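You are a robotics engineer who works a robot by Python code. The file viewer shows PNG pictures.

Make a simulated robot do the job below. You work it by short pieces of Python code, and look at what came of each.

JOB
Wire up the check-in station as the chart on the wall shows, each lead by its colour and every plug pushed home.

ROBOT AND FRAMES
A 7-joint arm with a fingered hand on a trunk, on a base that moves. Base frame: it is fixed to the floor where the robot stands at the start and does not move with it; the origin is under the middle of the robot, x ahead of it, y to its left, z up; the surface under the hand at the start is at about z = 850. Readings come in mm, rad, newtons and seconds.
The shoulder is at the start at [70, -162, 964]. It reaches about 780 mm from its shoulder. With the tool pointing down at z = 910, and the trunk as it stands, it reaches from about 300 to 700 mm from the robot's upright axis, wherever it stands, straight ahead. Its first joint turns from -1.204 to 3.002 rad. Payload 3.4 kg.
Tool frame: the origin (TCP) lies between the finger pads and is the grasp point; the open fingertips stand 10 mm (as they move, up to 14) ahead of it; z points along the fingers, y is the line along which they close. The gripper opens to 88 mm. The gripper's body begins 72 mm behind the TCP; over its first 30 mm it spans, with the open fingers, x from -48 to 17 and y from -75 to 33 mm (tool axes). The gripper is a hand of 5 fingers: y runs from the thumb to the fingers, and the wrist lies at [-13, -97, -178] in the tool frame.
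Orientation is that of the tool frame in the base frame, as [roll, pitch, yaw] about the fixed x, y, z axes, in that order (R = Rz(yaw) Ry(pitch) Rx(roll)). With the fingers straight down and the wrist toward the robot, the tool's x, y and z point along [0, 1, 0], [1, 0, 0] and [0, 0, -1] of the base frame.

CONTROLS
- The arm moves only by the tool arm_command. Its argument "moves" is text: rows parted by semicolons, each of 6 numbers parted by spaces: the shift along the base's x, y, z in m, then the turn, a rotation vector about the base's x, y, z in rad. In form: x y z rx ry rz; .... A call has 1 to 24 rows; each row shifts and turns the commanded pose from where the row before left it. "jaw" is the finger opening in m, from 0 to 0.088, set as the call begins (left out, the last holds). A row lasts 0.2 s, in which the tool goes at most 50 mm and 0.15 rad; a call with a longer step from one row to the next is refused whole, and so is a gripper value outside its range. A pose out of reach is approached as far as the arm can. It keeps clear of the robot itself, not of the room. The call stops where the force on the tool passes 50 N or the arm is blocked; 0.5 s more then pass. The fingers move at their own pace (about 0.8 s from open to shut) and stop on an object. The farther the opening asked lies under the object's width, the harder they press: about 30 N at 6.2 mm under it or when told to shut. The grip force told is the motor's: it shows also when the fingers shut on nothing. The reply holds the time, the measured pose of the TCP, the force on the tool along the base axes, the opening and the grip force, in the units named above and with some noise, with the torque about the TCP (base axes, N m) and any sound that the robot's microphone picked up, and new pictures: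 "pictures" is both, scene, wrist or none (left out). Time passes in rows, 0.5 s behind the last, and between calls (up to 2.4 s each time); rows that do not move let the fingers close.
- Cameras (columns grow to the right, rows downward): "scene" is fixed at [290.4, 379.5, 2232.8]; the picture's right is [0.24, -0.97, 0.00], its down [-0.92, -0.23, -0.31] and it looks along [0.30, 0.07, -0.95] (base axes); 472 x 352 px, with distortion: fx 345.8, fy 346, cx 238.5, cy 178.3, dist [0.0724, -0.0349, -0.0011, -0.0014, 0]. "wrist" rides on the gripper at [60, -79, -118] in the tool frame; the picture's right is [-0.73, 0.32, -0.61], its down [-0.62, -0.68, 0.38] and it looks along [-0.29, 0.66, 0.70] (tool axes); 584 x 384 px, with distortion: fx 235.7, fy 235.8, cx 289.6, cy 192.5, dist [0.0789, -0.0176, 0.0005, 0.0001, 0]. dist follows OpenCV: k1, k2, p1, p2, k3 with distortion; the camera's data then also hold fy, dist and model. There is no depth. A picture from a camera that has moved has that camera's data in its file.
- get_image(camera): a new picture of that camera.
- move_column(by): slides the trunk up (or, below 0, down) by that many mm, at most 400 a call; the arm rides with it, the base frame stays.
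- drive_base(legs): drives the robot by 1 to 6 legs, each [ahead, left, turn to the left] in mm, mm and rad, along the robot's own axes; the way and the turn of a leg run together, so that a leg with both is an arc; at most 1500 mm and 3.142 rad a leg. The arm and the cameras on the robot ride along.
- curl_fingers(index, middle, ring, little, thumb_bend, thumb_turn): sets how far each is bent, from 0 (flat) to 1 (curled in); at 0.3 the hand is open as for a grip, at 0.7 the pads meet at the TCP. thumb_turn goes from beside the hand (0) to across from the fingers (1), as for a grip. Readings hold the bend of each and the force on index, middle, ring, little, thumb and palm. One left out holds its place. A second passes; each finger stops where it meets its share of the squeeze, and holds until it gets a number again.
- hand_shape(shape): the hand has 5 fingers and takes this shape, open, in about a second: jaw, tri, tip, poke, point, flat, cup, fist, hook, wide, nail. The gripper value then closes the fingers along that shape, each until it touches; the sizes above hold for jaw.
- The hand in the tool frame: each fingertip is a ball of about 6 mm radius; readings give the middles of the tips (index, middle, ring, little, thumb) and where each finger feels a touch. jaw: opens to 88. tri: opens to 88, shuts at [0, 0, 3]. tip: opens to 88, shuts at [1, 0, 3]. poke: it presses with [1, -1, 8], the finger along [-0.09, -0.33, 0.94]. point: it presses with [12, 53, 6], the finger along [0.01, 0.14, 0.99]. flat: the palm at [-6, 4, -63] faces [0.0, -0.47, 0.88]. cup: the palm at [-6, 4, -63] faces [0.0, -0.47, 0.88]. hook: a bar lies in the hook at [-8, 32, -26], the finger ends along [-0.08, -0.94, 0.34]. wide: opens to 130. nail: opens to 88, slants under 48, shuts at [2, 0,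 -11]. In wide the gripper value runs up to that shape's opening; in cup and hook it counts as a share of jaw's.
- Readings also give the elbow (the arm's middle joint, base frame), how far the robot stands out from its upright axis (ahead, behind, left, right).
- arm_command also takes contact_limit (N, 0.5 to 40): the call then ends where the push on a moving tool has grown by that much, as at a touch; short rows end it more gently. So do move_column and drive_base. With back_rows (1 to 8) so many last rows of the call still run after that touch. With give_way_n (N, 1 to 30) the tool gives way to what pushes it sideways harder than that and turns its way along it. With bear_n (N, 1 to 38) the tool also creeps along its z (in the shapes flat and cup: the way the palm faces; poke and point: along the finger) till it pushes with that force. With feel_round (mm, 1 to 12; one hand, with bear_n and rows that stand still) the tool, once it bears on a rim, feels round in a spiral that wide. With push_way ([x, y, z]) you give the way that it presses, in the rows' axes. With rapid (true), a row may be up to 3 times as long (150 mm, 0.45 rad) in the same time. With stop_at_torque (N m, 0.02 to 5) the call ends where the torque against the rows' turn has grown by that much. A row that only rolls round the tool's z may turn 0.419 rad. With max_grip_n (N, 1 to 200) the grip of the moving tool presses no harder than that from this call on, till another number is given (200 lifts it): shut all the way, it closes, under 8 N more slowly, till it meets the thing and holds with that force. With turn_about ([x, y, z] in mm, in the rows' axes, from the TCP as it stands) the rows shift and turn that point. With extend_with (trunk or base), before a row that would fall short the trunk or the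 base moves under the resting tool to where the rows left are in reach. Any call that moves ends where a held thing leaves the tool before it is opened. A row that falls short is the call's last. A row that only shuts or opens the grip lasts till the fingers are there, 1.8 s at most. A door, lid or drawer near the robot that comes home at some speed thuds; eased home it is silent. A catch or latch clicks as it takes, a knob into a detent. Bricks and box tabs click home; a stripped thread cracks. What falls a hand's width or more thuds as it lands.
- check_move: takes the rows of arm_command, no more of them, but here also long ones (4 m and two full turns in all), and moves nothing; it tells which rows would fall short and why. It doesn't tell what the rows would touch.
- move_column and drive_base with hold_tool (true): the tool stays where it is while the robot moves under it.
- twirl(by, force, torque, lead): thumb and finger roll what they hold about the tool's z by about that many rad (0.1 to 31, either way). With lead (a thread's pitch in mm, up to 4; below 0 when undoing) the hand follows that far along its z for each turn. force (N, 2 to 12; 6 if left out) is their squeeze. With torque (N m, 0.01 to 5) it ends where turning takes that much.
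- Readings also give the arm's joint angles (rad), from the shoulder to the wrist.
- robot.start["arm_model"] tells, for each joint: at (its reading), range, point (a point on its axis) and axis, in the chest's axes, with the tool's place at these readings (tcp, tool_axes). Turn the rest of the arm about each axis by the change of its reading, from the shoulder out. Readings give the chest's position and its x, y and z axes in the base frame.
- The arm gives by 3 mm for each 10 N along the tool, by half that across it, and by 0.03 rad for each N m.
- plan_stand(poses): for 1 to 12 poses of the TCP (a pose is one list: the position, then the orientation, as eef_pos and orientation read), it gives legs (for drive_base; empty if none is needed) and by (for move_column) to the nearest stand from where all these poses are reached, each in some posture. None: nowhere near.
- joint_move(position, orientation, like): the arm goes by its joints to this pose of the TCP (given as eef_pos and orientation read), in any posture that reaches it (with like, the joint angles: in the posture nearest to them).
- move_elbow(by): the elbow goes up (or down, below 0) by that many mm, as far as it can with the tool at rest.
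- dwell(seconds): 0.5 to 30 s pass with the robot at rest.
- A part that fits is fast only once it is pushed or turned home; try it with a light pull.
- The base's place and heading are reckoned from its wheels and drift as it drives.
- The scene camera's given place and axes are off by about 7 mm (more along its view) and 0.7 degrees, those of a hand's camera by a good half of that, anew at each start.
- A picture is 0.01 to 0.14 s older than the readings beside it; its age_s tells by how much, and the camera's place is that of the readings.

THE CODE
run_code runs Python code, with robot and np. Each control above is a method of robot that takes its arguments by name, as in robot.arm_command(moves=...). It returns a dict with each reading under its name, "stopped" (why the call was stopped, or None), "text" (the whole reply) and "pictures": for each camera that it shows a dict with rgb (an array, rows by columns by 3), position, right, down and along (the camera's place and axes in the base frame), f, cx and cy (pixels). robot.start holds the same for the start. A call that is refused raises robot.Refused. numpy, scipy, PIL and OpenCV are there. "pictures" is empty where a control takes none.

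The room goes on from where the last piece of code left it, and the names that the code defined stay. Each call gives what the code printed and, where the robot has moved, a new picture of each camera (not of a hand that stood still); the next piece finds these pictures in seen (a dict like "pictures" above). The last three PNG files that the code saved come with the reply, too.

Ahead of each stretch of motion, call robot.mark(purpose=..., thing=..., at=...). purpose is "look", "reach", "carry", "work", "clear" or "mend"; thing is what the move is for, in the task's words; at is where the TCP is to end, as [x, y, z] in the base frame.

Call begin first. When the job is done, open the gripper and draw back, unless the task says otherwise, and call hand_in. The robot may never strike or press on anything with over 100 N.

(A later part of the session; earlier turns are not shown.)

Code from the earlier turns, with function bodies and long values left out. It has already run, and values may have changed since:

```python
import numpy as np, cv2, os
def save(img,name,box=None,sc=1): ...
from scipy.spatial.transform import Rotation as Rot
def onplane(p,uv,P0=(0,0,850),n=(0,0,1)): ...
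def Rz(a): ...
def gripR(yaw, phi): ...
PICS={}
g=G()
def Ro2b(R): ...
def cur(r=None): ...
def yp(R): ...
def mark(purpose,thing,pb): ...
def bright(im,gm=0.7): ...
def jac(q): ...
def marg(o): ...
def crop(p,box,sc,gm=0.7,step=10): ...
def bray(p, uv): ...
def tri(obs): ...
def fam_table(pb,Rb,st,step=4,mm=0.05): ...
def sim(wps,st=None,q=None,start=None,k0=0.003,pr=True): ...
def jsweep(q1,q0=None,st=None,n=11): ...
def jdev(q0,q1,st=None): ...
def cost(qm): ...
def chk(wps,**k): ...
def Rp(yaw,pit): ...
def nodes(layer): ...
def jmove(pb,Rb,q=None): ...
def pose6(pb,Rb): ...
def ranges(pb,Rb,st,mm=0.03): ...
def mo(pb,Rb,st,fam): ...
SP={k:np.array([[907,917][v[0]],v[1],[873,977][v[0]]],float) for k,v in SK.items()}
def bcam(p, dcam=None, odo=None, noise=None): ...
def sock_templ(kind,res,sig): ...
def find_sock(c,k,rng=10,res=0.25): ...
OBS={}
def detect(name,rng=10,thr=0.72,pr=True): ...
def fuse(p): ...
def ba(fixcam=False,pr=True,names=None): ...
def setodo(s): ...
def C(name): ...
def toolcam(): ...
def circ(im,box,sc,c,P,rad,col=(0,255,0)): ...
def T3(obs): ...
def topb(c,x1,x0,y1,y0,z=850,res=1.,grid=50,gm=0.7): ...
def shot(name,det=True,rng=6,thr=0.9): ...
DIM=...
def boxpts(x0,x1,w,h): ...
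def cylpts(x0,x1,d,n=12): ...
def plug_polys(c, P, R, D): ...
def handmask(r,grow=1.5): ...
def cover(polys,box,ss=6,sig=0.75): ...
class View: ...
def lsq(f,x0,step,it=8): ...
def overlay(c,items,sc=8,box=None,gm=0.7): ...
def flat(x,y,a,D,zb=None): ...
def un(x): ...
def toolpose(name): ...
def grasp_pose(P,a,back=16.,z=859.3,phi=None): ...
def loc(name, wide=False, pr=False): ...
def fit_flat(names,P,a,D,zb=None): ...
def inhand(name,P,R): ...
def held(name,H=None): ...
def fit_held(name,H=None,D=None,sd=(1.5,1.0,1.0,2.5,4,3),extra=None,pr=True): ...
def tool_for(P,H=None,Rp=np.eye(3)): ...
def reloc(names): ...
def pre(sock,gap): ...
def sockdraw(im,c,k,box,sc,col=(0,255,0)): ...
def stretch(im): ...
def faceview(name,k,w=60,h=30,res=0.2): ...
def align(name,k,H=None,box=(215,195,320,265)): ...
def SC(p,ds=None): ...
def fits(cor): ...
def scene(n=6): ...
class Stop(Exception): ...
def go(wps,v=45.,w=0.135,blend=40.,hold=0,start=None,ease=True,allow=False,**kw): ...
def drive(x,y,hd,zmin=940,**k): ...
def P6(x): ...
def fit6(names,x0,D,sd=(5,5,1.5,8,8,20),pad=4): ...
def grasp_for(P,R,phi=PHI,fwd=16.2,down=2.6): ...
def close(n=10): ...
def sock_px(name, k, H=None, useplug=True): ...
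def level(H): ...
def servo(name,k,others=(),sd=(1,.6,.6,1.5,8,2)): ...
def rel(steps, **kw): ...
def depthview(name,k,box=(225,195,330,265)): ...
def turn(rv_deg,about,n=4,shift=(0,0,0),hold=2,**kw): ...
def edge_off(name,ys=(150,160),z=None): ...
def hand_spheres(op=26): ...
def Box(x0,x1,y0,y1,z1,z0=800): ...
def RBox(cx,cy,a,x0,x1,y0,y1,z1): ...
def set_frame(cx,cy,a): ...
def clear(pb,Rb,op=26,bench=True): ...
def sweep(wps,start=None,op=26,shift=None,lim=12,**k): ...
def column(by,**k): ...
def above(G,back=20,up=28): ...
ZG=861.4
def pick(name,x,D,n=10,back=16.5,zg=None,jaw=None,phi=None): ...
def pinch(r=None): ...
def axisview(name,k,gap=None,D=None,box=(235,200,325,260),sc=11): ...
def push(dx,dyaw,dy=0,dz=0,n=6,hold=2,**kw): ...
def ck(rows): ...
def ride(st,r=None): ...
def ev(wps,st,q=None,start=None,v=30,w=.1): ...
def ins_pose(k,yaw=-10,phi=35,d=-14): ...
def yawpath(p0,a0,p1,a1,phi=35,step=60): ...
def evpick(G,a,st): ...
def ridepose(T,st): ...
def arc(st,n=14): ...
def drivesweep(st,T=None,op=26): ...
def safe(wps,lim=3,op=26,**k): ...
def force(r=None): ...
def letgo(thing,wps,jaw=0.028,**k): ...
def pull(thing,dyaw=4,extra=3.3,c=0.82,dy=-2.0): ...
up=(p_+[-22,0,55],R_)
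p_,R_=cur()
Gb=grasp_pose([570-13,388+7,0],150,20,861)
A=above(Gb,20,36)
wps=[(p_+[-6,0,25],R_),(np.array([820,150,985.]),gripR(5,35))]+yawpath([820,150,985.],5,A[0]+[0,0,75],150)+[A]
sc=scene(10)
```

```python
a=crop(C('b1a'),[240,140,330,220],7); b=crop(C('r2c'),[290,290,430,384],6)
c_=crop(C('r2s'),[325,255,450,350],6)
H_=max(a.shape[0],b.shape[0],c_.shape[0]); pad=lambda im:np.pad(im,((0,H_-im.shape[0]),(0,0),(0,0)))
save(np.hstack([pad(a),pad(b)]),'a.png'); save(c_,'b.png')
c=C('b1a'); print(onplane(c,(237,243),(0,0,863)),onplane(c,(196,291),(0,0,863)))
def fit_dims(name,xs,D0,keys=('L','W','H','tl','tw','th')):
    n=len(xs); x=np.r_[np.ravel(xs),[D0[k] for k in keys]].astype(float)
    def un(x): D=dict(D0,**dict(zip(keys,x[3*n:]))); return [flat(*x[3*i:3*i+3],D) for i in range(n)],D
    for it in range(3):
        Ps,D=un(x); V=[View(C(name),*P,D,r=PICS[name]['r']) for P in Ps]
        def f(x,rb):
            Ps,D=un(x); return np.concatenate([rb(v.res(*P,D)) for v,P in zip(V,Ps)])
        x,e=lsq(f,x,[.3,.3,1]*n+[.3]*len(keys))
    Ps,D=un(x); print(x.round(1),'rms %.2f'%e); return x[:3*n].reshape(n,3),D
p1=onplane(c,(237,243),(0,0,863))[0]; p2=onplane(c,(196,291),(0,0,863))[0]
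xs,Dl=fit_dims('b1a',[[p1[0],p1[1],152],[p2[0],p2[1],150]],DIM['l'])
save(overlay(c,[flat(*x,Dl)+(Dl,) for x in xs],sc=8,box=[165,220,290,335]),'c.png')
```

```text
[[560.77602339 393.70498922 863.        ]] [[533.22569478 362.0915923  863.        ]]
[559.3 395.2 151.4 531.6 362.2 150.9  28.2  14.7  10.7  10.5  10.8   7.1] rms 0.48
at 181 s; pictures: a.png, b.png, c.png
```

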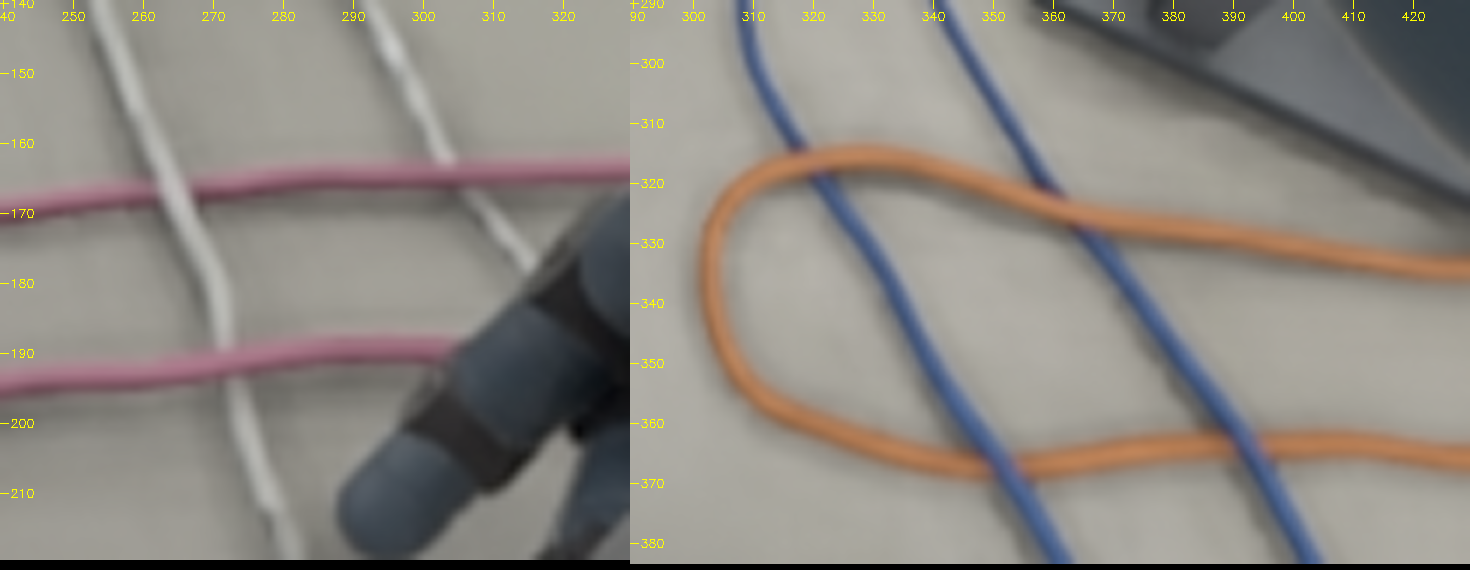

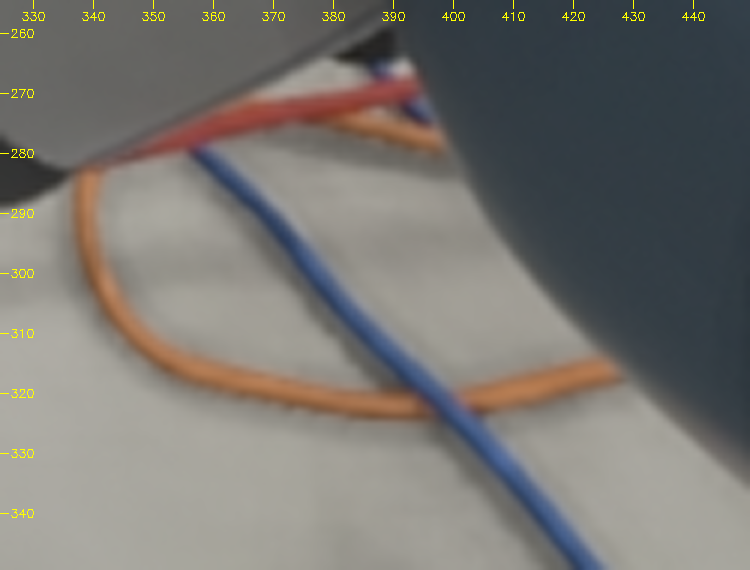

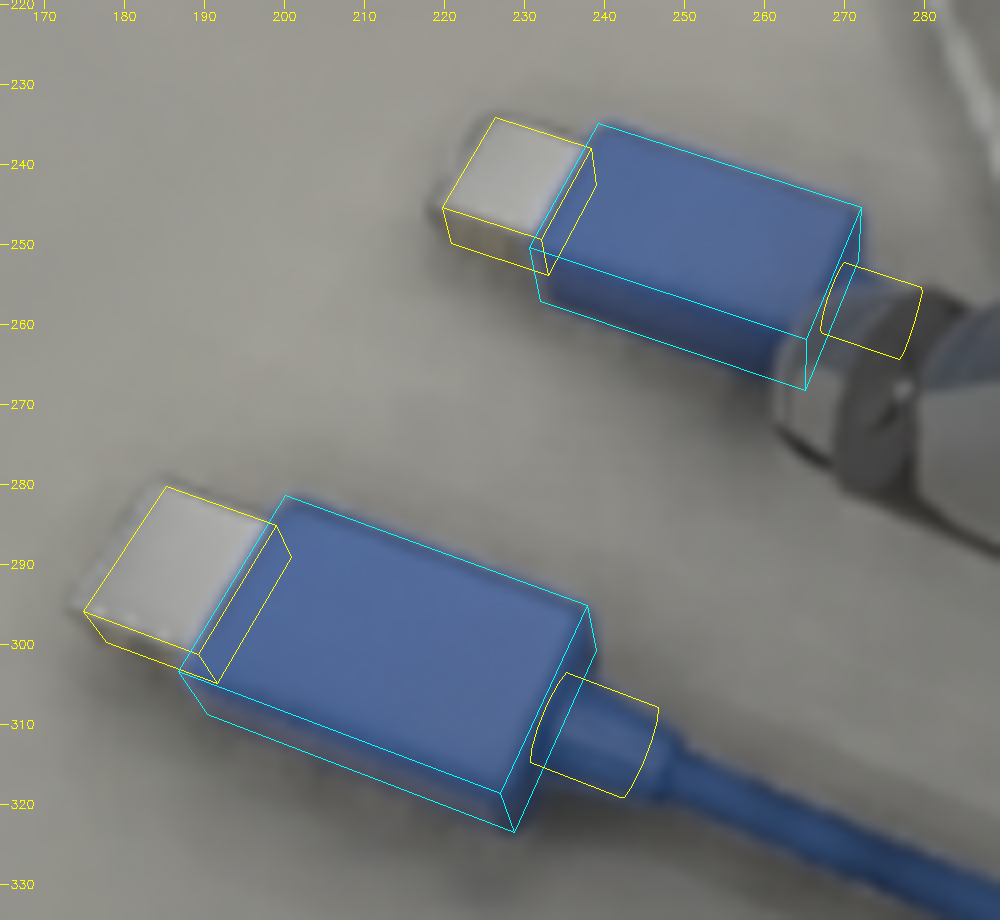

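```python
DIM['l']=dict(Dl,tl=11.3,tw=11.2,th=7.5); print(DIM['l'],g.zb,ZG)
im=pick('b1a',xs[0],DIM['l'],n=13,back=20,zg=860.8)
print(pinch()); save(im,'a.png')
```

```text
{'L': np.float64(28.177402278633238), 'W': np.float64(14.682825722468017), 'H': np.float64(10.668611363059178), 'tl': 11.3, 'tw': 11.2, 'th': 7.5, 'rnd': False} 851.0934604700677 861.4
t 182.5 tcp [573.7 383.9 862.1] yaw/tilt/roll [151.3, 35.1, 0.2] F [ 0.9  0.9 -0.8] w 32.2 gf 0.0 q [ 0.68  1.79 -1.66  1.82 -0.14  0.72  1.7 ] stop: None
     joints allow a turn about the tool's z of: [1.745, -0.873]
     stops so far: 1, the hardest at 54 N
t 184.3 tcp [573.6 383.8 862.4] yaw/tilt/roll [151.3, 35.1, 0.2] F [ 0.1 -0.3  0. ] w 12.7 gf 12.9 q [ 0.68  1.79 -1.66  1.82 -0.15  0.72  1.7 ] stop: None
     mean force: [-0.01, 0.04, 0.16]
     touch: [[0.1, 8.5, 3.4], -, -, -, [-0.1, -7.6, 1.9]]
     joints allow a turn about the tool's z of: [1.745, -0.873]
     stops so far: 1, the hardest at 54 N
    [11.6, 0.0, 0.0, 0.0, 11.6, 0.0] [-0.7, 12.1, 2.4] [0.4, -10.6, 1.7]
b1a_g 
   held: change [ 0.   1.2 -0.2 -0.9  3.2  0.2] rms 0.65 front [18.4 -0.7 -6.7] rpy [-1.1  3.2  0.3]
(array([573.08136342, 384.96412005, 860.63370323]), array([-11.3302999 , -19.6722444 ,   1.27165416]))
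at 184 s; pictures: scene, wrist, a.png
```

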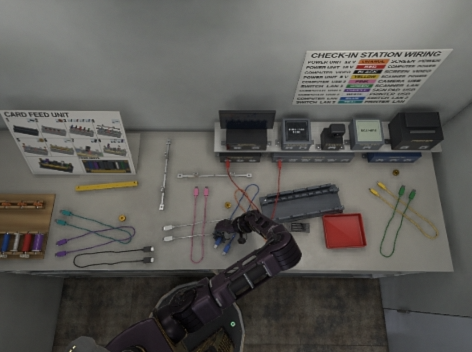

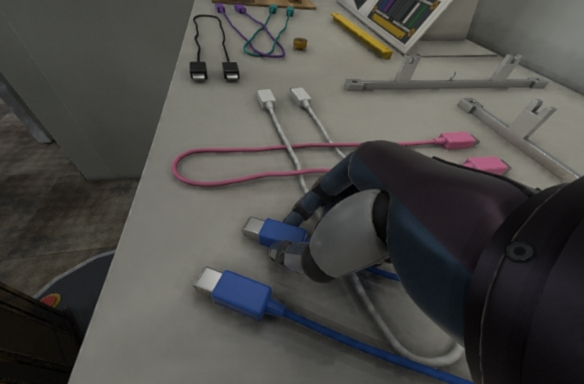

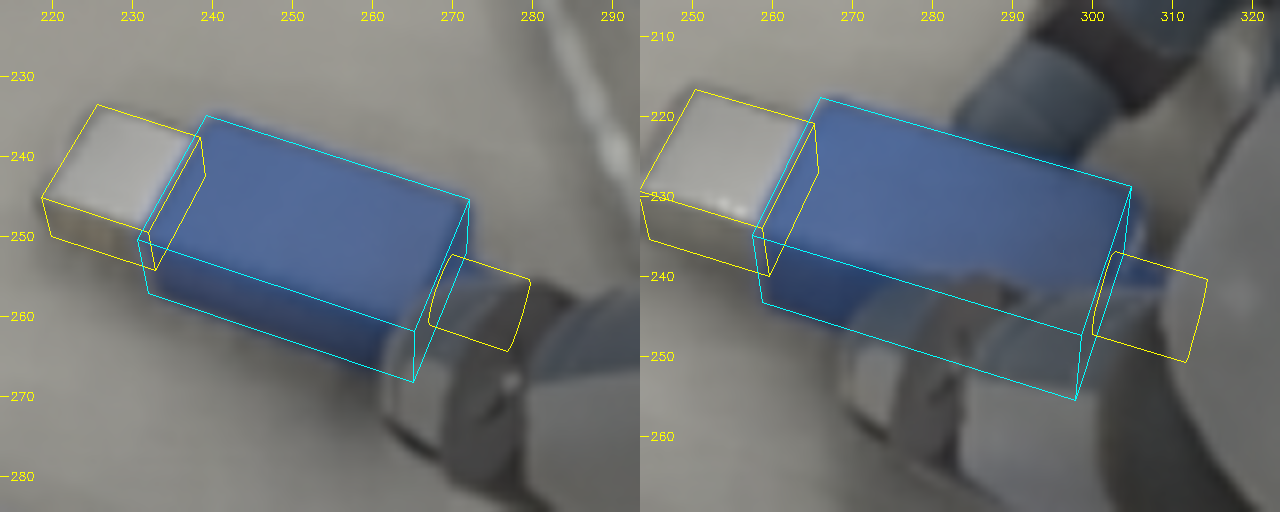

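```python
p_,R_=cur()
wps=[(p_+[-4,3,35],R_),(np.array([520,500,1010.]),gripR(135,35)),(np.array([600,330,1030.]),gripR(70,35)),(np.array([720,140,1010.]),gripR(5,35))]
sweep(wps,op=15); print(chk(wps)); sim(wps)
```

```text
clearance: all over 12
would fall short: row 5, 6 (row 5: joint 4 at its end (1 is at the shoulder); short by 4.0 mm and 0.017 rad; another posture of the arm reaches the last pose; with extend
   [570. 387. 897.] err 0.0 marg 0.63 [ 0.67  1.88 -1.58  1.88 -0.2   0.76  1.8 ] elbow [ 474.  177. 1241.] low 1217.0
   [ 520.  500. 1010.] err 16.7 marg 0.00 [ 0.54  2.18 -1.21  2.51 -0.13  0.2   2.22] elbow [ 431.  188. 1328.] low 1241.0
   [ 600.  330. 1030.] err 17.0 marg 0.00 [ 0.92  2.57 -1.64  2.51  0.18 -0.19  2.4 ] elbow [ 285.  176. 1335.] low 1328.0
   [ 720.  140. 1010.] err 1.1 marg 0.00 [ 0.92  2.2  -1.49  2.04  0.69 -1.    2.73] elbow [ 387.  158. 1287.] low 1287.0
at 184 s; pictures: scene, wrist
```

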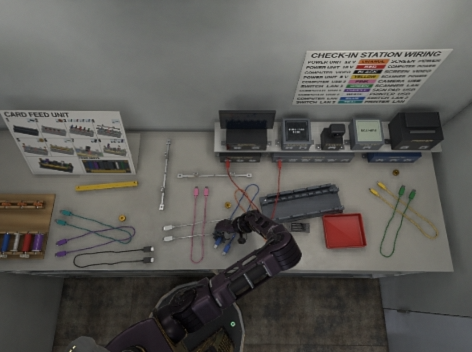

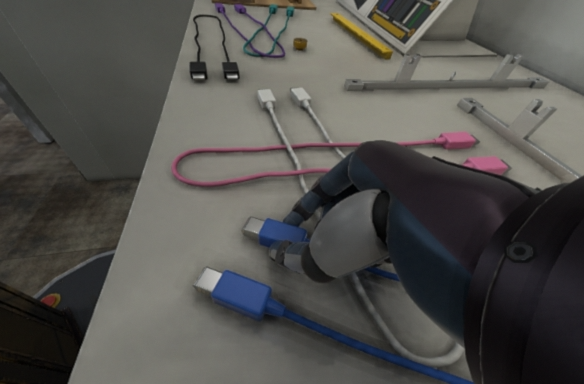

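```python
for P2,a2,P3,a3 in [((540,530,945),150,(680,350,985),80),((560,560,950),150,(690,360,985),85),((530,500,930),155,(660,330,975),90)]:
    wps=[(p_+[-4,3,30],R_),(np.array(P2,float),gripR(a2,35)),(np.array(P3,float),gripR(a3,35)),(np.array([740,140,1005.]),gripR(3,35))]
    print(chk(wps)); sim(wps)
```

```text
every row is in reach
   [570. 387. 892.] err 0.0 marg 0.64 [ 0.68  1.87 -1.59  1.87 -0.19  0.75  1.78] elbow [ 477.  177. 1238.] low 1217.0
   [540. 530. 945.] err 0.0 marg 0.20 [ 0.3   1.82 -0.97  2.31 -0.64  0.31  2.54] elbow [ 509.  199. 1246.] low 1238.0
   [680. 350. 985.] err 0.0 marg 0.20 [ 0.84  2.2  -1.56  2.21  0.01 -0.13  2.53] elbow [ 391.  161. 1295.] low 1246.0
   [ 740.  140. 1005.] err 0.0 marg 0.25 [ 0.86  2.12 -1.44  1.96  0.72 -1.02  2.75] elbow [ 411.  161. 1282.] low 1282.0
every row is in reach
   [570. 387. 892.] err 0.0 marg 0.64 [ 0.68  1.87 -1.59  1.87 -0.19  0.75  1.78] elbow [ 477.  177. 1238.] low 1217.0
   [560. 560. 950.] err 0.0 marg 0.06 [ 0.21  1.71 -0.74  2.26 -0.97  0.39  2.95] elbow [ 525.  206. 1216.] low 1216.0
   [690. 360. 985.] err 0.0 marg 0.06 [ 0.78  2.16 -1.5   2.15 -0.17 -0.05  2.68] elbow [ 407.  165. 1295.] low 1217.0
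   [ 740.  140. 1005.] err 0.0 marg 0.23 [ 0.84  2.13 -1.43  1.96  0.72 -1.01  2.77] elbow [ 412.  163. 1285.] low 1285.0
every row is in reach
   [570. 387. 892.] err 0.0 marg 0.64 [ 0.68  1.87 -1.59  1.87 -0.19  0.75  1.78] elbow [ 477.  177. 1238.] low 1217.0
   [530. 500. 930.] err 0.0 marg 0.26 [ 0.46  1.83 -1.19  2.26 -0.53  0.43  2.29] elbow [ 498.  191. 1242.] low 1238.0
   [660. 330. 975.] err 0.0 marg 0.26 [ 0.92  2.23 -1.67  2.1   0.14  0.14  2.22] elbow [ 376.  156. 1287.] low 1242.0
   [ 740.  140. 1005.] err 0.0 marg 0.27 [ 0.98  2.12 -1.49  1.96  0.71 -1.07  2.69] elbow [ 404.  155. 1267.] low 1267.0
at 184 s; pictures: scene, wrist
```

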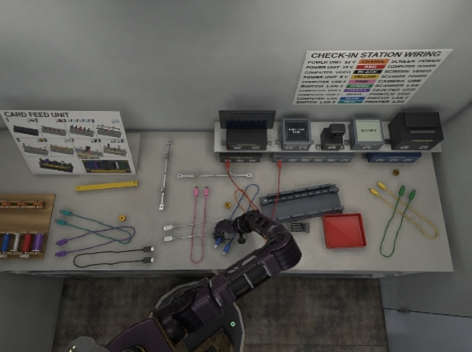

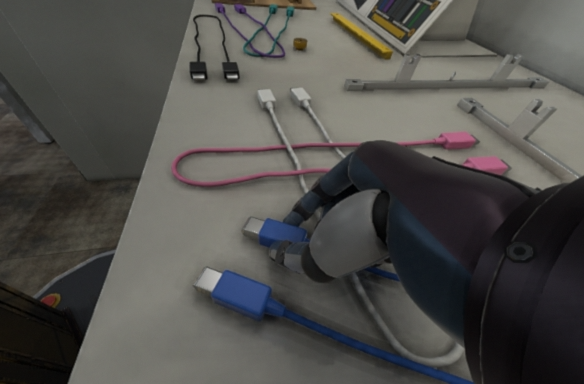

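```python
wps=[(p_+[-4,3,30],R_),(np.array([535,535,945.]),gripR(150,35)),(np.array([680,350,990.]),gripR(80,35)),(np.array([740,140,1005.]),gripR(3,35))]
safe(wps,op=15); mark('carry','blue lead plug',[870,-131,881])
go(wps,v=42,blend=25)
shot('b1b',rng=6); fit_held('b1b',g.H0,sd=(1,.6,.6,1.5,8,2))
sc=scene(10); save(topb(sc,960,460,560,-200,z=855,res=0.6),'b.png')
```

```text
clearance: all over 12
t 189.5 tcp [ 739.   150.1 1004.5] yaw/tilt/roll [6.2, 35.0, 0.4] F [0.3 0.7 0. ] w 12.6 gf 12.9 q [ 0.86  2.15 -1.44  2.02  0.69 -0.99  2.76] stop: None
     touch: [[0.2, 9.3, 2.8], -, -, -, [-0.4, -6.9, 2.3]]
     joints allow a turn about the tool's z of: [1.222, -6.283]
     stops so far: 1, the hardest at 54 N
t 191.0 tcp [ 742.3  141.3 1003.6] yaw/tilt/roll [2.9, 35.0, -0.0] F [ 0.1 -0.2 -0.7] w 12.6 gf 12.3 q [ 0.85  2.13 -1.43  1.99  0.72 -1.04  2.77] stop: None
     touch: [[0.5, 8.7, 3.2], -, -, -, [-0.3, -6.5, 2.9]]
     joints allow a turn about the tool's z of: [2.094, -1.571]
     stops so far: 1, the hardest at 54 N
b1b  PU5(-0.2,0.8|0.98) cPOW(0.0,1.5|0.64) cVID(0.0,0.5|0.93) USB1(0.2,0.5|0.92) USB2(0.5,0.8|0.92) USB3(1.0,0.8|0.90) cLAN(1.0,0.8|0.88) LAN1(2.0,1.0|0.77) LAN2(1.5,1.0|0.71) LAN3(2.0,1.0|0.64) scPOW(0.0,0.2|0.97) scLAN(0.0,0.0|0.97) cam(0.5,0.0|0.98) sign(1.0,0.0|0.96) prUSB(1.0,0.2|0.90) prLAN(1.2,0.2|0.79)
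   held: change [ 0.3  0.1  0.6  1.2 -4.4 -1.9] rms 0.76 front [18.7 -1.1 -5. ] rpy [ 1.1 -1.1 -1.6]
at 192 s; pictures: scene, wrist, b.png
```

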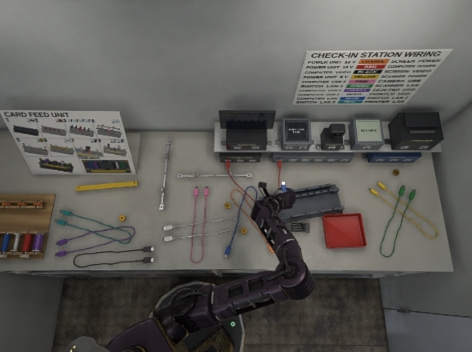

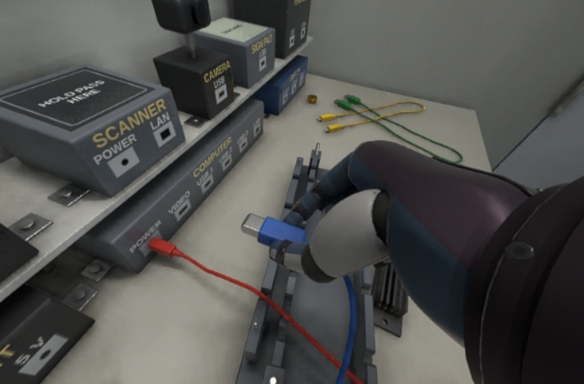

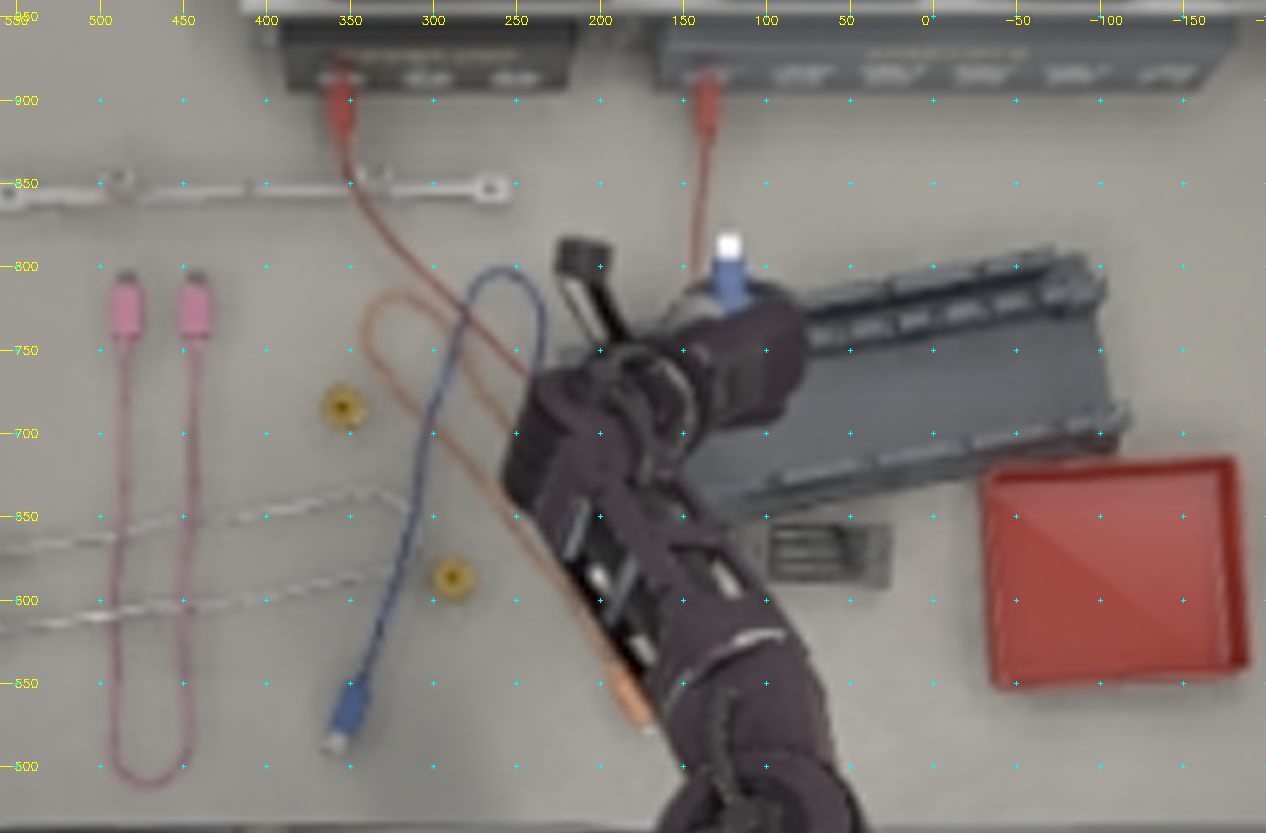

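```python
mark('carry','blue lead plug',[870,-131,881])
column(110)
sc=scene(8); a=topb(sc,960,460,560,-200,z=855,res=0.8)
st=(183,262,36); drivesweep(st,op=15); drive(*st)
shot('b1c',rng=10,thr=0.85); reloc(['b1c'])
sc=scene(8); save(np.vstack([a,topb(sc,960,460,560,-200,z=855,res=0.8)]),'b.png')
save(cv2.resize(bright(PICS['b1c']['rgb']).astype(np.uint8),None,fx=2,fy=2,interpolation=cv2.INTER_CUBIC),'a.png')
```

```text
t 194.0 tcp [ 741.6  141.8 1113.3] yaw/tilt/roll [2.9, 35.0, -0.0] F [ 0.8 -0.5  0. ] w 12.6 gf 13.6 q [ 0.84  2.13 -1.43  1.99  0.71 -1.03  2.78] stop: None
     touch: [[0.3, 9.0, 3.1], -, -, -, [0.3, -7.1, 2.5]]
     stops so far: 1, the hardest at 54 N
   drive: clearance (183, 'camhead', 0, [744.0, -69.0, 1113.0]) base x max 183 hand [[742.0, 142.0, 1113.0], [743.0, -6.0, 1113.0], [745.0, -133.0, 1113.0]]
t 196.8 tcp [ 745.3 -134.2 1113.6] yaw/tilt/roll [2.6, 34.9, 0.1] F [-0.2 -0.1  0.2] w 12.5 gf 12.8 q [ 0.84  2.13 -1.42  1.99  0.72 -1.03  2.77] stop: None
     touch: [[0.8, 8.4, 4.0], -, -, -, [-0.1, -7.3, 1.6]]
     stops so far: 1, the hardest at 54 N
   stand [ 187.1  263.9   36.1 1297.2]
b1c  USB3(0.2,0.0|0.91) cLAN(0.2,0.0|0.88) LAN1(-0.2,-0.2|0.87) LAN2(-0.5,-0.5|0.80) LAN3(-1.0,-0.5|0.76) cam(0.0,0.0|0.97) sign(-0.2,-0.5|0.97) prUSB(-0.5,-0.5|0.97) prLAN(-1.0,-0.8|0.95)
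   odo -0.12 [3.  0.9 0. ] rms 0.30
at 197 s; pictures: scene, wrist, b.png, a.png
```

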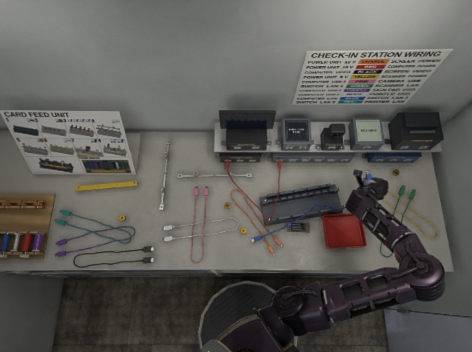

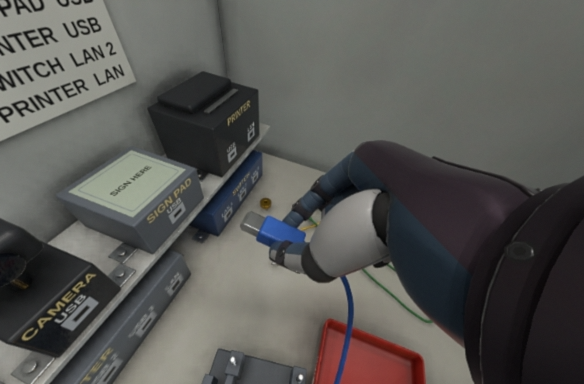

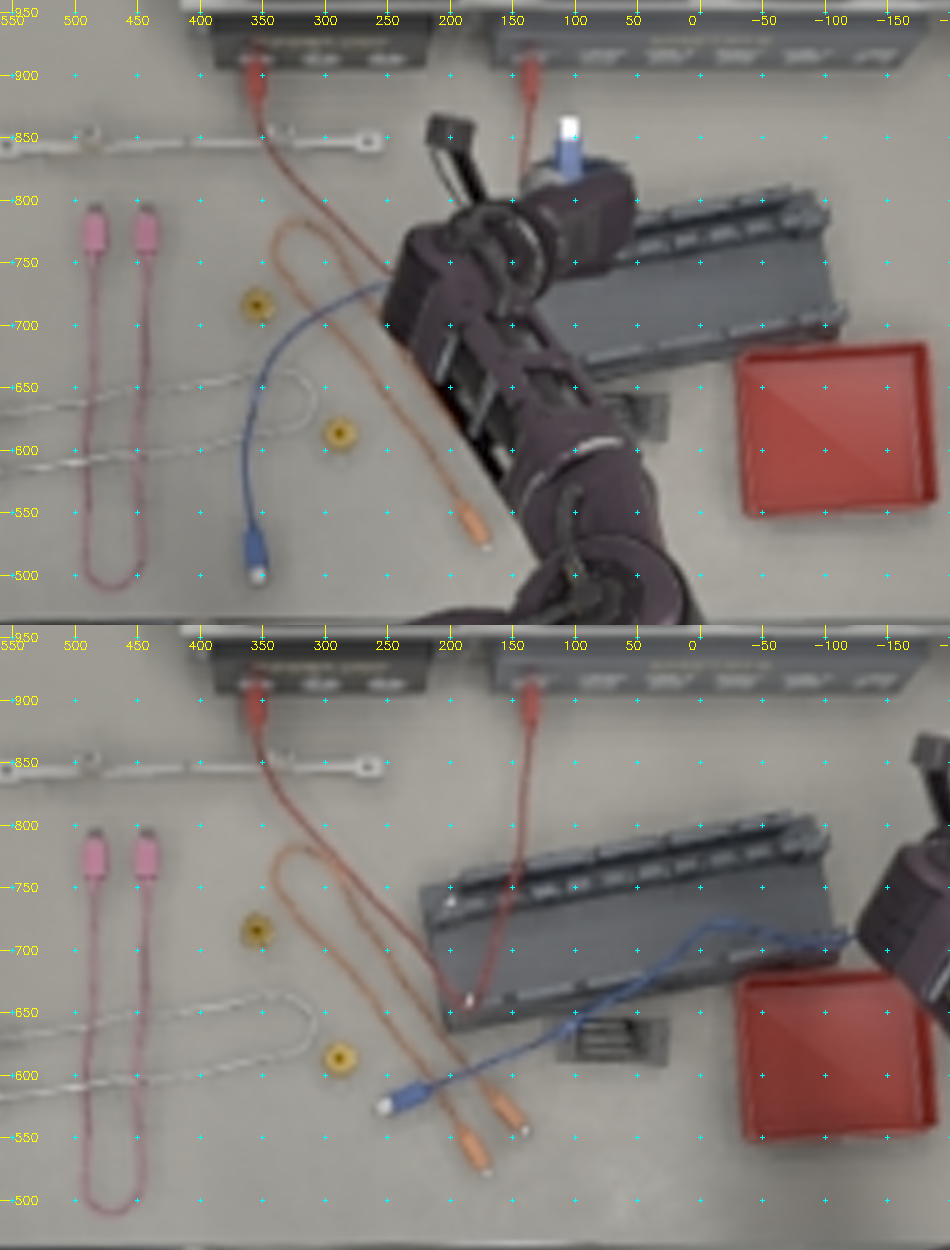

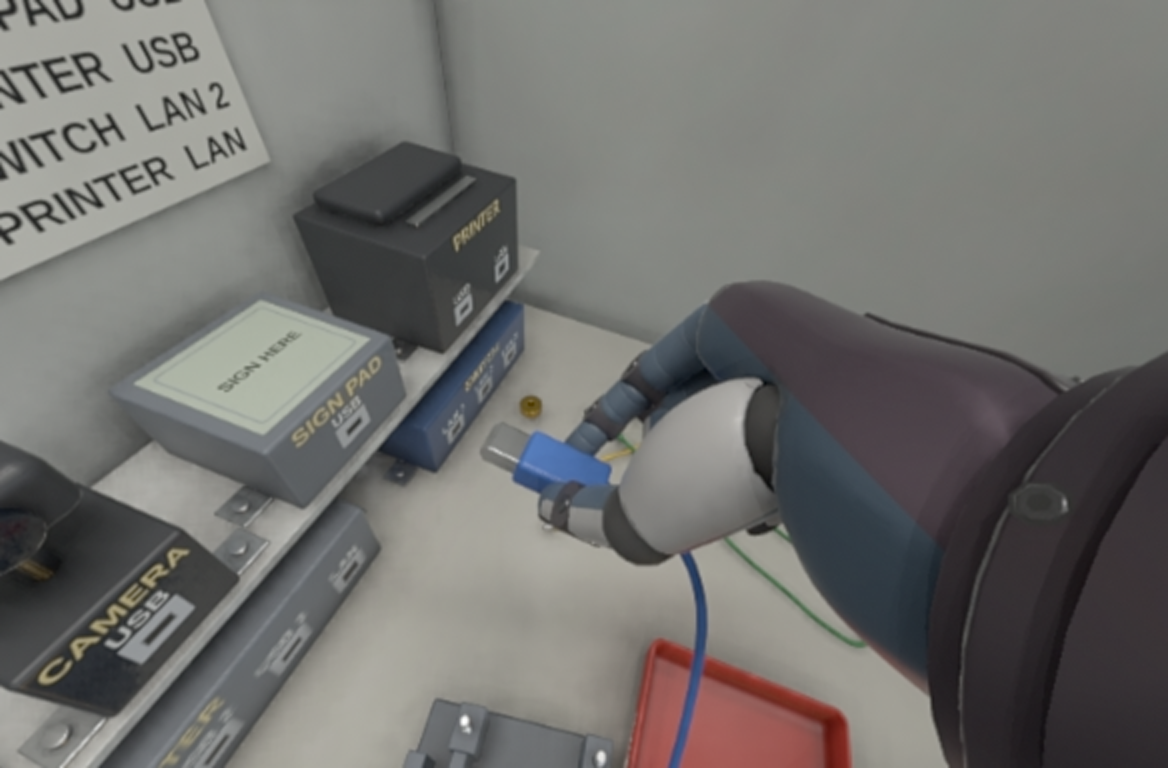

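```python
g.H=level(fit_held('b1c',g.H0,sd=(1,.6,.6,1.5,8,2)))
Tp=pre('cLAN',7); print(Tp[0],yp(Tp[1]))
column(-110)
wps=[(Tp[0]+[-28,0,70],Tp[1]),(Tp[0]+[-8,0,4],Tp[1]),Tp]
safe(wps,op=14,blend=14); go(wps,v=32,blend=14,hold=1)
def look(name,k,others=()):
    shot(name,rng=4,thr=0.88); OBS[name]={a:b for a,b in OBS[name].items() if SP[a][2]>900}
    return servo(name,k,others)
save(look('b1d','cLAN',('USB3',)),'a.png'); print(pinch())
```

```text
held: change [  0.9   0.6   0.6  -0.3 -14.1  -1.4] rms 0.80 front [19.  -0.4 -2.7] rpy [ -0.4 -10.8  -1.1]
[ 868.63969255 -130.8749526   881.84244354] (np.float64(1.0), np.float64(24.2), np.float64(0.2))
t 199.2 tcp [ 745.4 -133.5 1003.7] yaw/tilt/roll [2.7, 34.9, -0.0] F [ 0.8 -0.3 -0.2] w 12.0 gf 13.0 q [ 0.85  2.13 -1.43  1.99  0.71 -1.03  2.77] stop: None
     touch: [[0.8, 7.8, 2.5], -, -, -, [0.9, -7.7, 3.4]]
     stops so far: 1, the hardest at 54 N
   clearance: all over 12
t 201.8 tcp [ 867.5 -131.2  882.5] yaw/tilt/roll [1.0, 24.2, 0.3] F [0.6 1.9 0. ] w 12.1 gf 13.0 q [ 0.74  1.52 -1.27  1.15  0.89 -1.01  2.37] stop: None
     touch: [[1.2, 8.2, 2.9], -, -, -, [1.2, -7.6, 1.9]]
     joints allow a turn about the tool's z of: [0.698, -1.047]
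     stops so far: 1, the hardest at 54 N
b1d 
   held: change [  1.4   0.2   0.3   0.3 -15.3  -0.9] rms 0.77 front [19.5 -0.7 -2.8] rpy [  0.2 -12.   -0.6]
    cLAN d[ 1.3 -2.6] R2 0.57 USB3 d[ 0.8 -1.6] R2 0.94
   loc b1d [-0.1  0.7 -0.1] [-0.04 -0.01 -0.01] rms 0.11
   tip - socket [-8.2 -0.4  0.6] rpy [ 0.5 -1.3  0.5]
(array([ 869.7271969 , -130.97060539,  880.19451265]), array([-0.9898485 , 23.97674901,  1.64490334]))
at 202 s; pictures: scene, wrist, a.png
```

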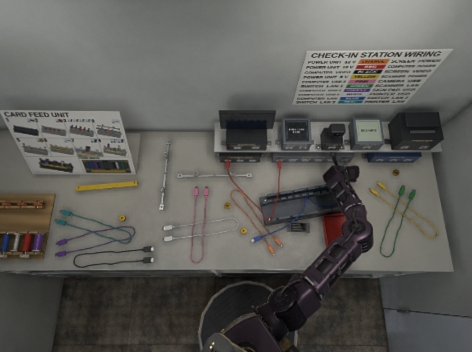

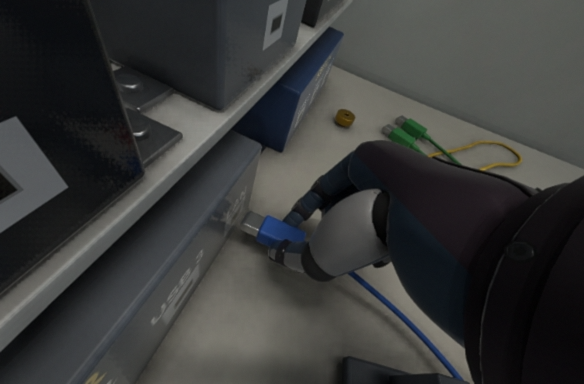

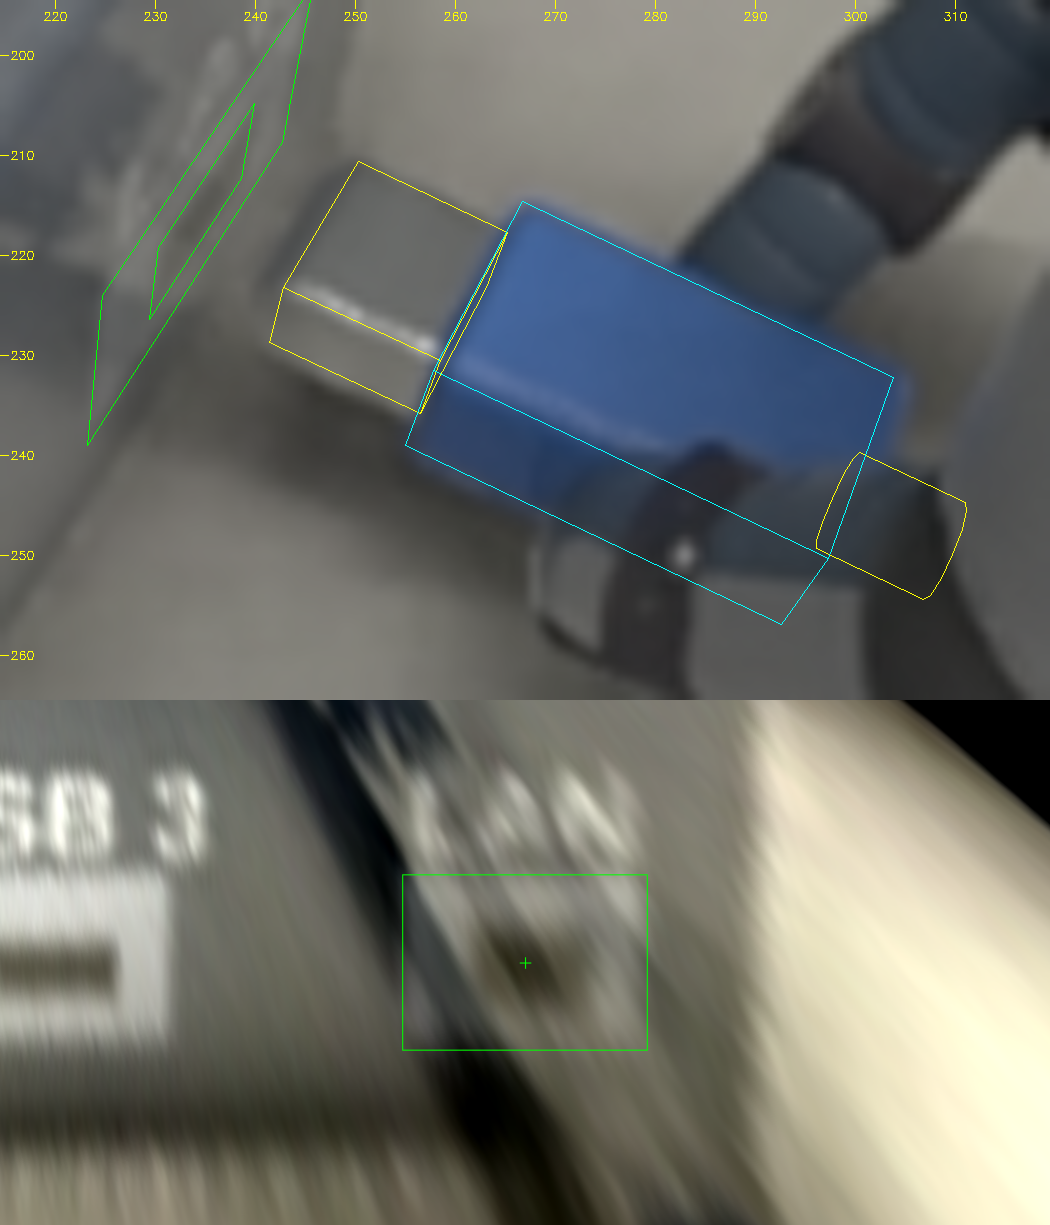

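```python
p_,R_=cur()
for yaw,dt in ((0,0),(-4,0),(-4,3),(-6,4)):
    Rn=Rz(np.radians(yaw))@Rot.from_euler('y',-dt,degrees=True).as_matrix()@R_; print(yaw,dt,{k:(round(float(d)),int(i)) for k,(d,i) in clear(p_+[21,0,0],Rn,14).items() if d<15})
mark('work','blue lead plug into COMPUTER LAN',p_+[20,0,0])
r=rel([(3.5,0.2,-0.4),(3,0.1,-0.2),(2,0,0)]+[(1.5,0.1,0)]*8,contact_limit=5); print(pinch())
shot('b1e',det=False); OBS['b1e']={}; PICS['b1e']['nz']=PICS['b1d']['nz']
gap=SP['cLAN'][0]-held('b1e')[0][0]; print('gap',gap); save(axisview('b1e','cLAN',gap,box=(228,195,318,260)),'a.png')
```

```text
0 0 {'comp': (9, 0), 'upper': (10, 27)}
-4 0 {'comp': (8, 16), 'upper': (5, 27)}
-4 3 {'comp': (8, 16), 'upper': (11, 27)}
-6 4 {'comp': (8, 16), 'upper': (11, 27)}
t 204.2 tcp [ 881.4 -131.1  881. ] yaw/tilt/roll [1.0, 24.2, 0.2] F [-3.4 -0.9  0. ] w 12.1 gf 13.1 q [ 0.77  1.46 -1.25  1.04  0.89 -1.01  2.3 ] stop: stopped in row 10: the force on the tool changed by as much as was asked; the commanded pose now lies on the row's line, as far along as the tool got
     touch: [[-0.3, 9.4, 4.3], -, -, -, [-0.6, -7.3, 1.2]]
     joints allow a turn about the tool's z of: [0.524, -1.047]
     stops so far: 1, the hardest at 54 N
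     stopped in row 10: the force on the tool changed by as much as was asked; the commanded pose now lies on the row's line, as far along as the tool got
    [13.2, 0.1, 0.0, 0.0, 11.9, 0.0] [0.2, 11.0, 2.7] [0.1, -11.3, 2.2]
(array([ 882.53329579, -130.92792034,  878.8280197 ]), array([-0.68714576, 22.28990247,  0.48793275]))
gap 4.84999174147822
at 204 s; pictures: scene, wrist, a.png
```

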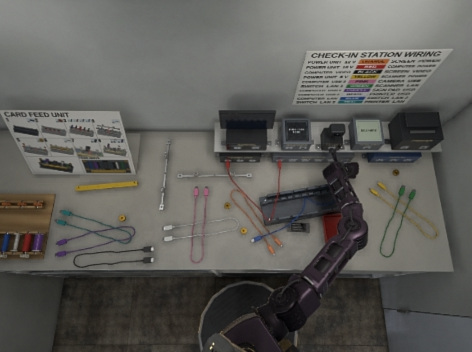

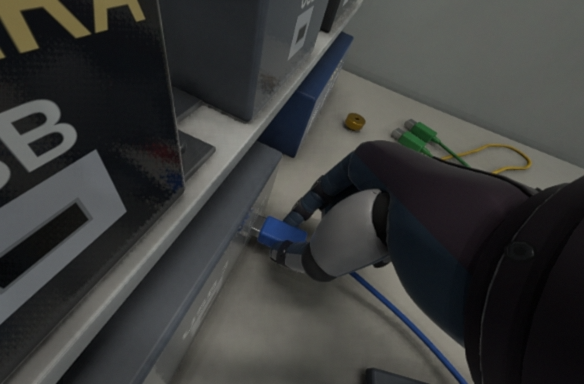

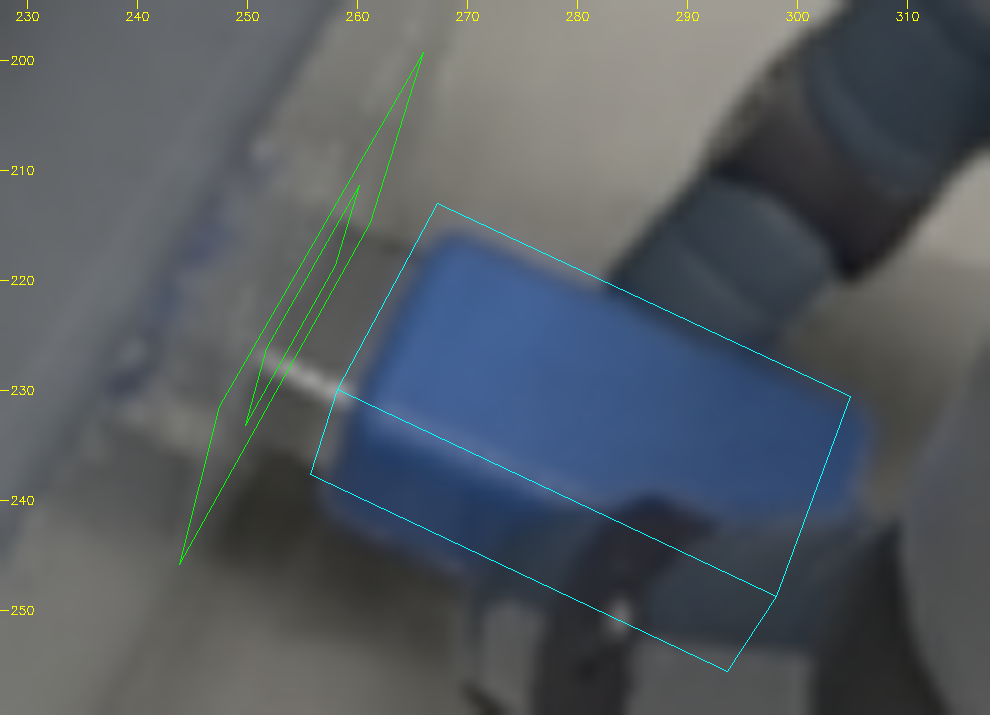

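```python
r=push(13,-3,dy=1.5,dz=-0.3,n=8,hold=2,max_grip_n=20,jaw=0.0)
shot('b1f',det=False); OBS['b1f']={}; PICS['b1f']['nz']=PICS['b1d']['nz']
save(axisview('b1f','cLAN',0,box=(228,195,318,260)),'a.png')
```

```text
t 206.5 tcp [ 891.  -131.8  882.8] yaw/tilt/roll [-2.4, 24.2, -0.0] F [-14.4   0.   -1.4] w 11.1 gf 19.9 q [ 0.81  1.38 -1.22  0.93  0.87 -1.06  2.26] stop: None
     mean force: [-13.54, -3.75, -0.42]
     touch: [[0.0, 8.9, 3.2], -, -, -, [-1.6, -7.1, 1.9]]
     joints allow a turn about the tool's z of: [0.349, -1.222]
     heard: snap
     stops so far: 1, the hardest at 54 N
    [19.6, 0.0, 0.0, 0.0, 19.2, 0.1] [-0.1, 11.8, 3.1] [-2.6, -10.3, 2.6] M [ 0.019  0.036 -0.05 ]
   pinch [ 890.9 -132.5  879.6] line 4.0
at 207 s; pictures: scene, wrist, a.png
```

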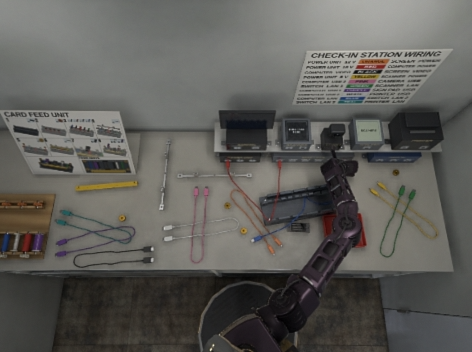

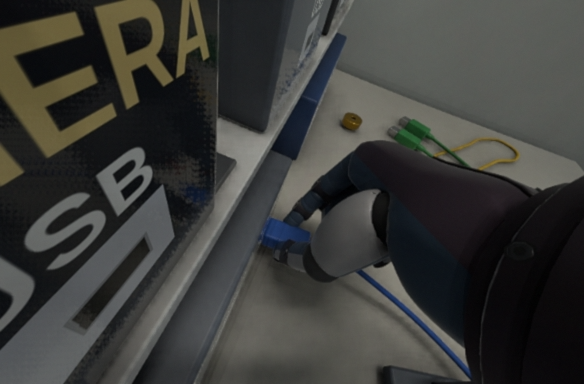

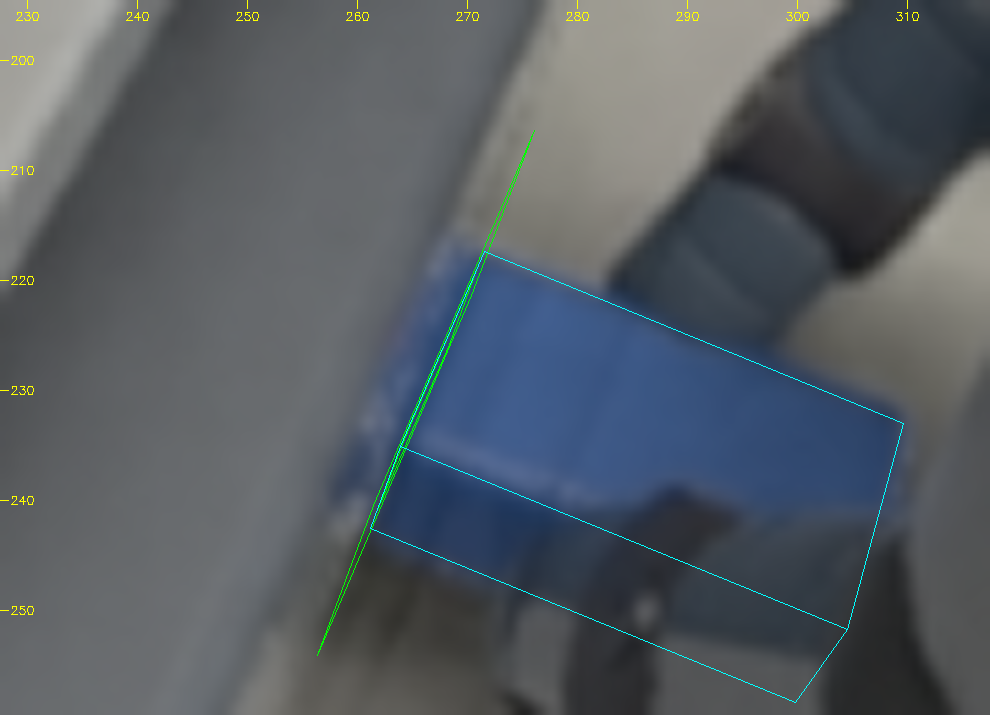

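```python
pull('blue lead plug',dyaw=3,extra=3,c=0.75)
p_,R_=cur(); letgo('blue lead plug',[(p_+[-22,0,55],R_)],jaw=0.032)
sc=scene(10); save(topb(sc,860,460,420,-100,z=857,res=0.5),'b.png')
def approach(x,y,a,back=20,up=36,zg=861,exit=(-60,5,105)):
    p_,R_=cur(); G=grasp_pose([x,y,0],a,back,zg); A=above(G,20,up); e=p_+exit
    return [(p_+[-8,0,25],R_),(e,gripR(8,35))]+yawpath(e,8,A[0]+[0,0,75],a)+[A],G
wps,G=approach(576,247,108)
sweep(wps); print(chk(wps)); sim(wps+[G])
```

```text
t 207.8 tcp [ 884.6 -129.7  881.3] yaw/tilt/roll [1.3, 24.5, 0.1] F [ 6.3 -1.3 -1.2] w 11.4 gf 19.9 q [ 0.76  1.46 -1.24  1.06  0.87 -1.01  2.31] stop: None
     mean force: [6.01, -0.46, -2.23]
     touch: [[1.4, 9.0, 2.5], -, -, -, [4.4, -7.2, 1.7]]
     joints allow a turn about the tool's z of: [0.524, -1.047]
     stops so far: 1, the hardest at 54 N
    [17.4, 0.0, 0.0, 0.0, 16.4, 0.1] [0.8, 11.1, 3.7] [3.8, -10.9, 1.5] M [-0.053  0.034  0.07 ]
   pinch [ 887.8 -129.7  879.9] line -3.5
   PULL 5.7 N, pinch moved -3.1
t 208.7 tcp [ 882.4 -130.7  882.1] yaw/tilt/roll [1.0, 24.4, 0.2] F [ 0.  -0.3  0.3] w 31.6 gf 0.0 q [ 0.76  1.46 -1.24  1.05  0.88 -1.01  2.3 ] stop: None
     joints allow a turn about the tool's z of: [0.524, -1.047]
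     stops so far: 1, the hardest at 54 N
    [0.0, 0.1, 0.1, 0.1, 0.0, 0.1] [0.8, 23.4, 2.6] [2.5, -23.1, 1.8]
   clearance: {'f_front': (12, 9, [588.0, 209.0, 897.0])}
every row is in reach
   [ 874. -131.  907.] err 0.0 marg 0.37 [ 0.77  1.53 -1.22  1.13  0.9  -1.05  2.29] elbow [ 547.  -54. 1167.] low 1149.0
   [ 822. -126.  987.] err 0.0 marg 0.37 [ 0.74  1.92 -1.31  1.67  0.77 -0.91  2.62] elbow [ 474.  -97. 1253.] low 1167.0
   [705.  42. 980.] err 0.0 marg 0.24 [ 0.9   2.19 -1.6   2.27  0.18 -0.49  2.59] elbow [ 396. -115. 1285.] low 1253.0
   [588. 209. 972.] err 5.4 marg 0.00 [ 0.76  2.07 -1.49  2.51 -0.05 -0.2   2.29] elbow [ 437. -105. 1280.] low 1280.0
   [588. 209. 897.] err 5.4 marg 0.00 [ 1.11  1.89 -2.    2.39 -0.34 -0.27  2.38] elbow [ 459. -111. 1210.] low 1210.0
   [582. 228. 861.] err 0.0 marg 0.13 [ 1.28  1.74 -2.27  2.34 -0.54 -0.41  2.54] elbow [ 490.  -96. 1180.] low 1180.0
at 209 s; pictures: scene, wrist, b.png
```

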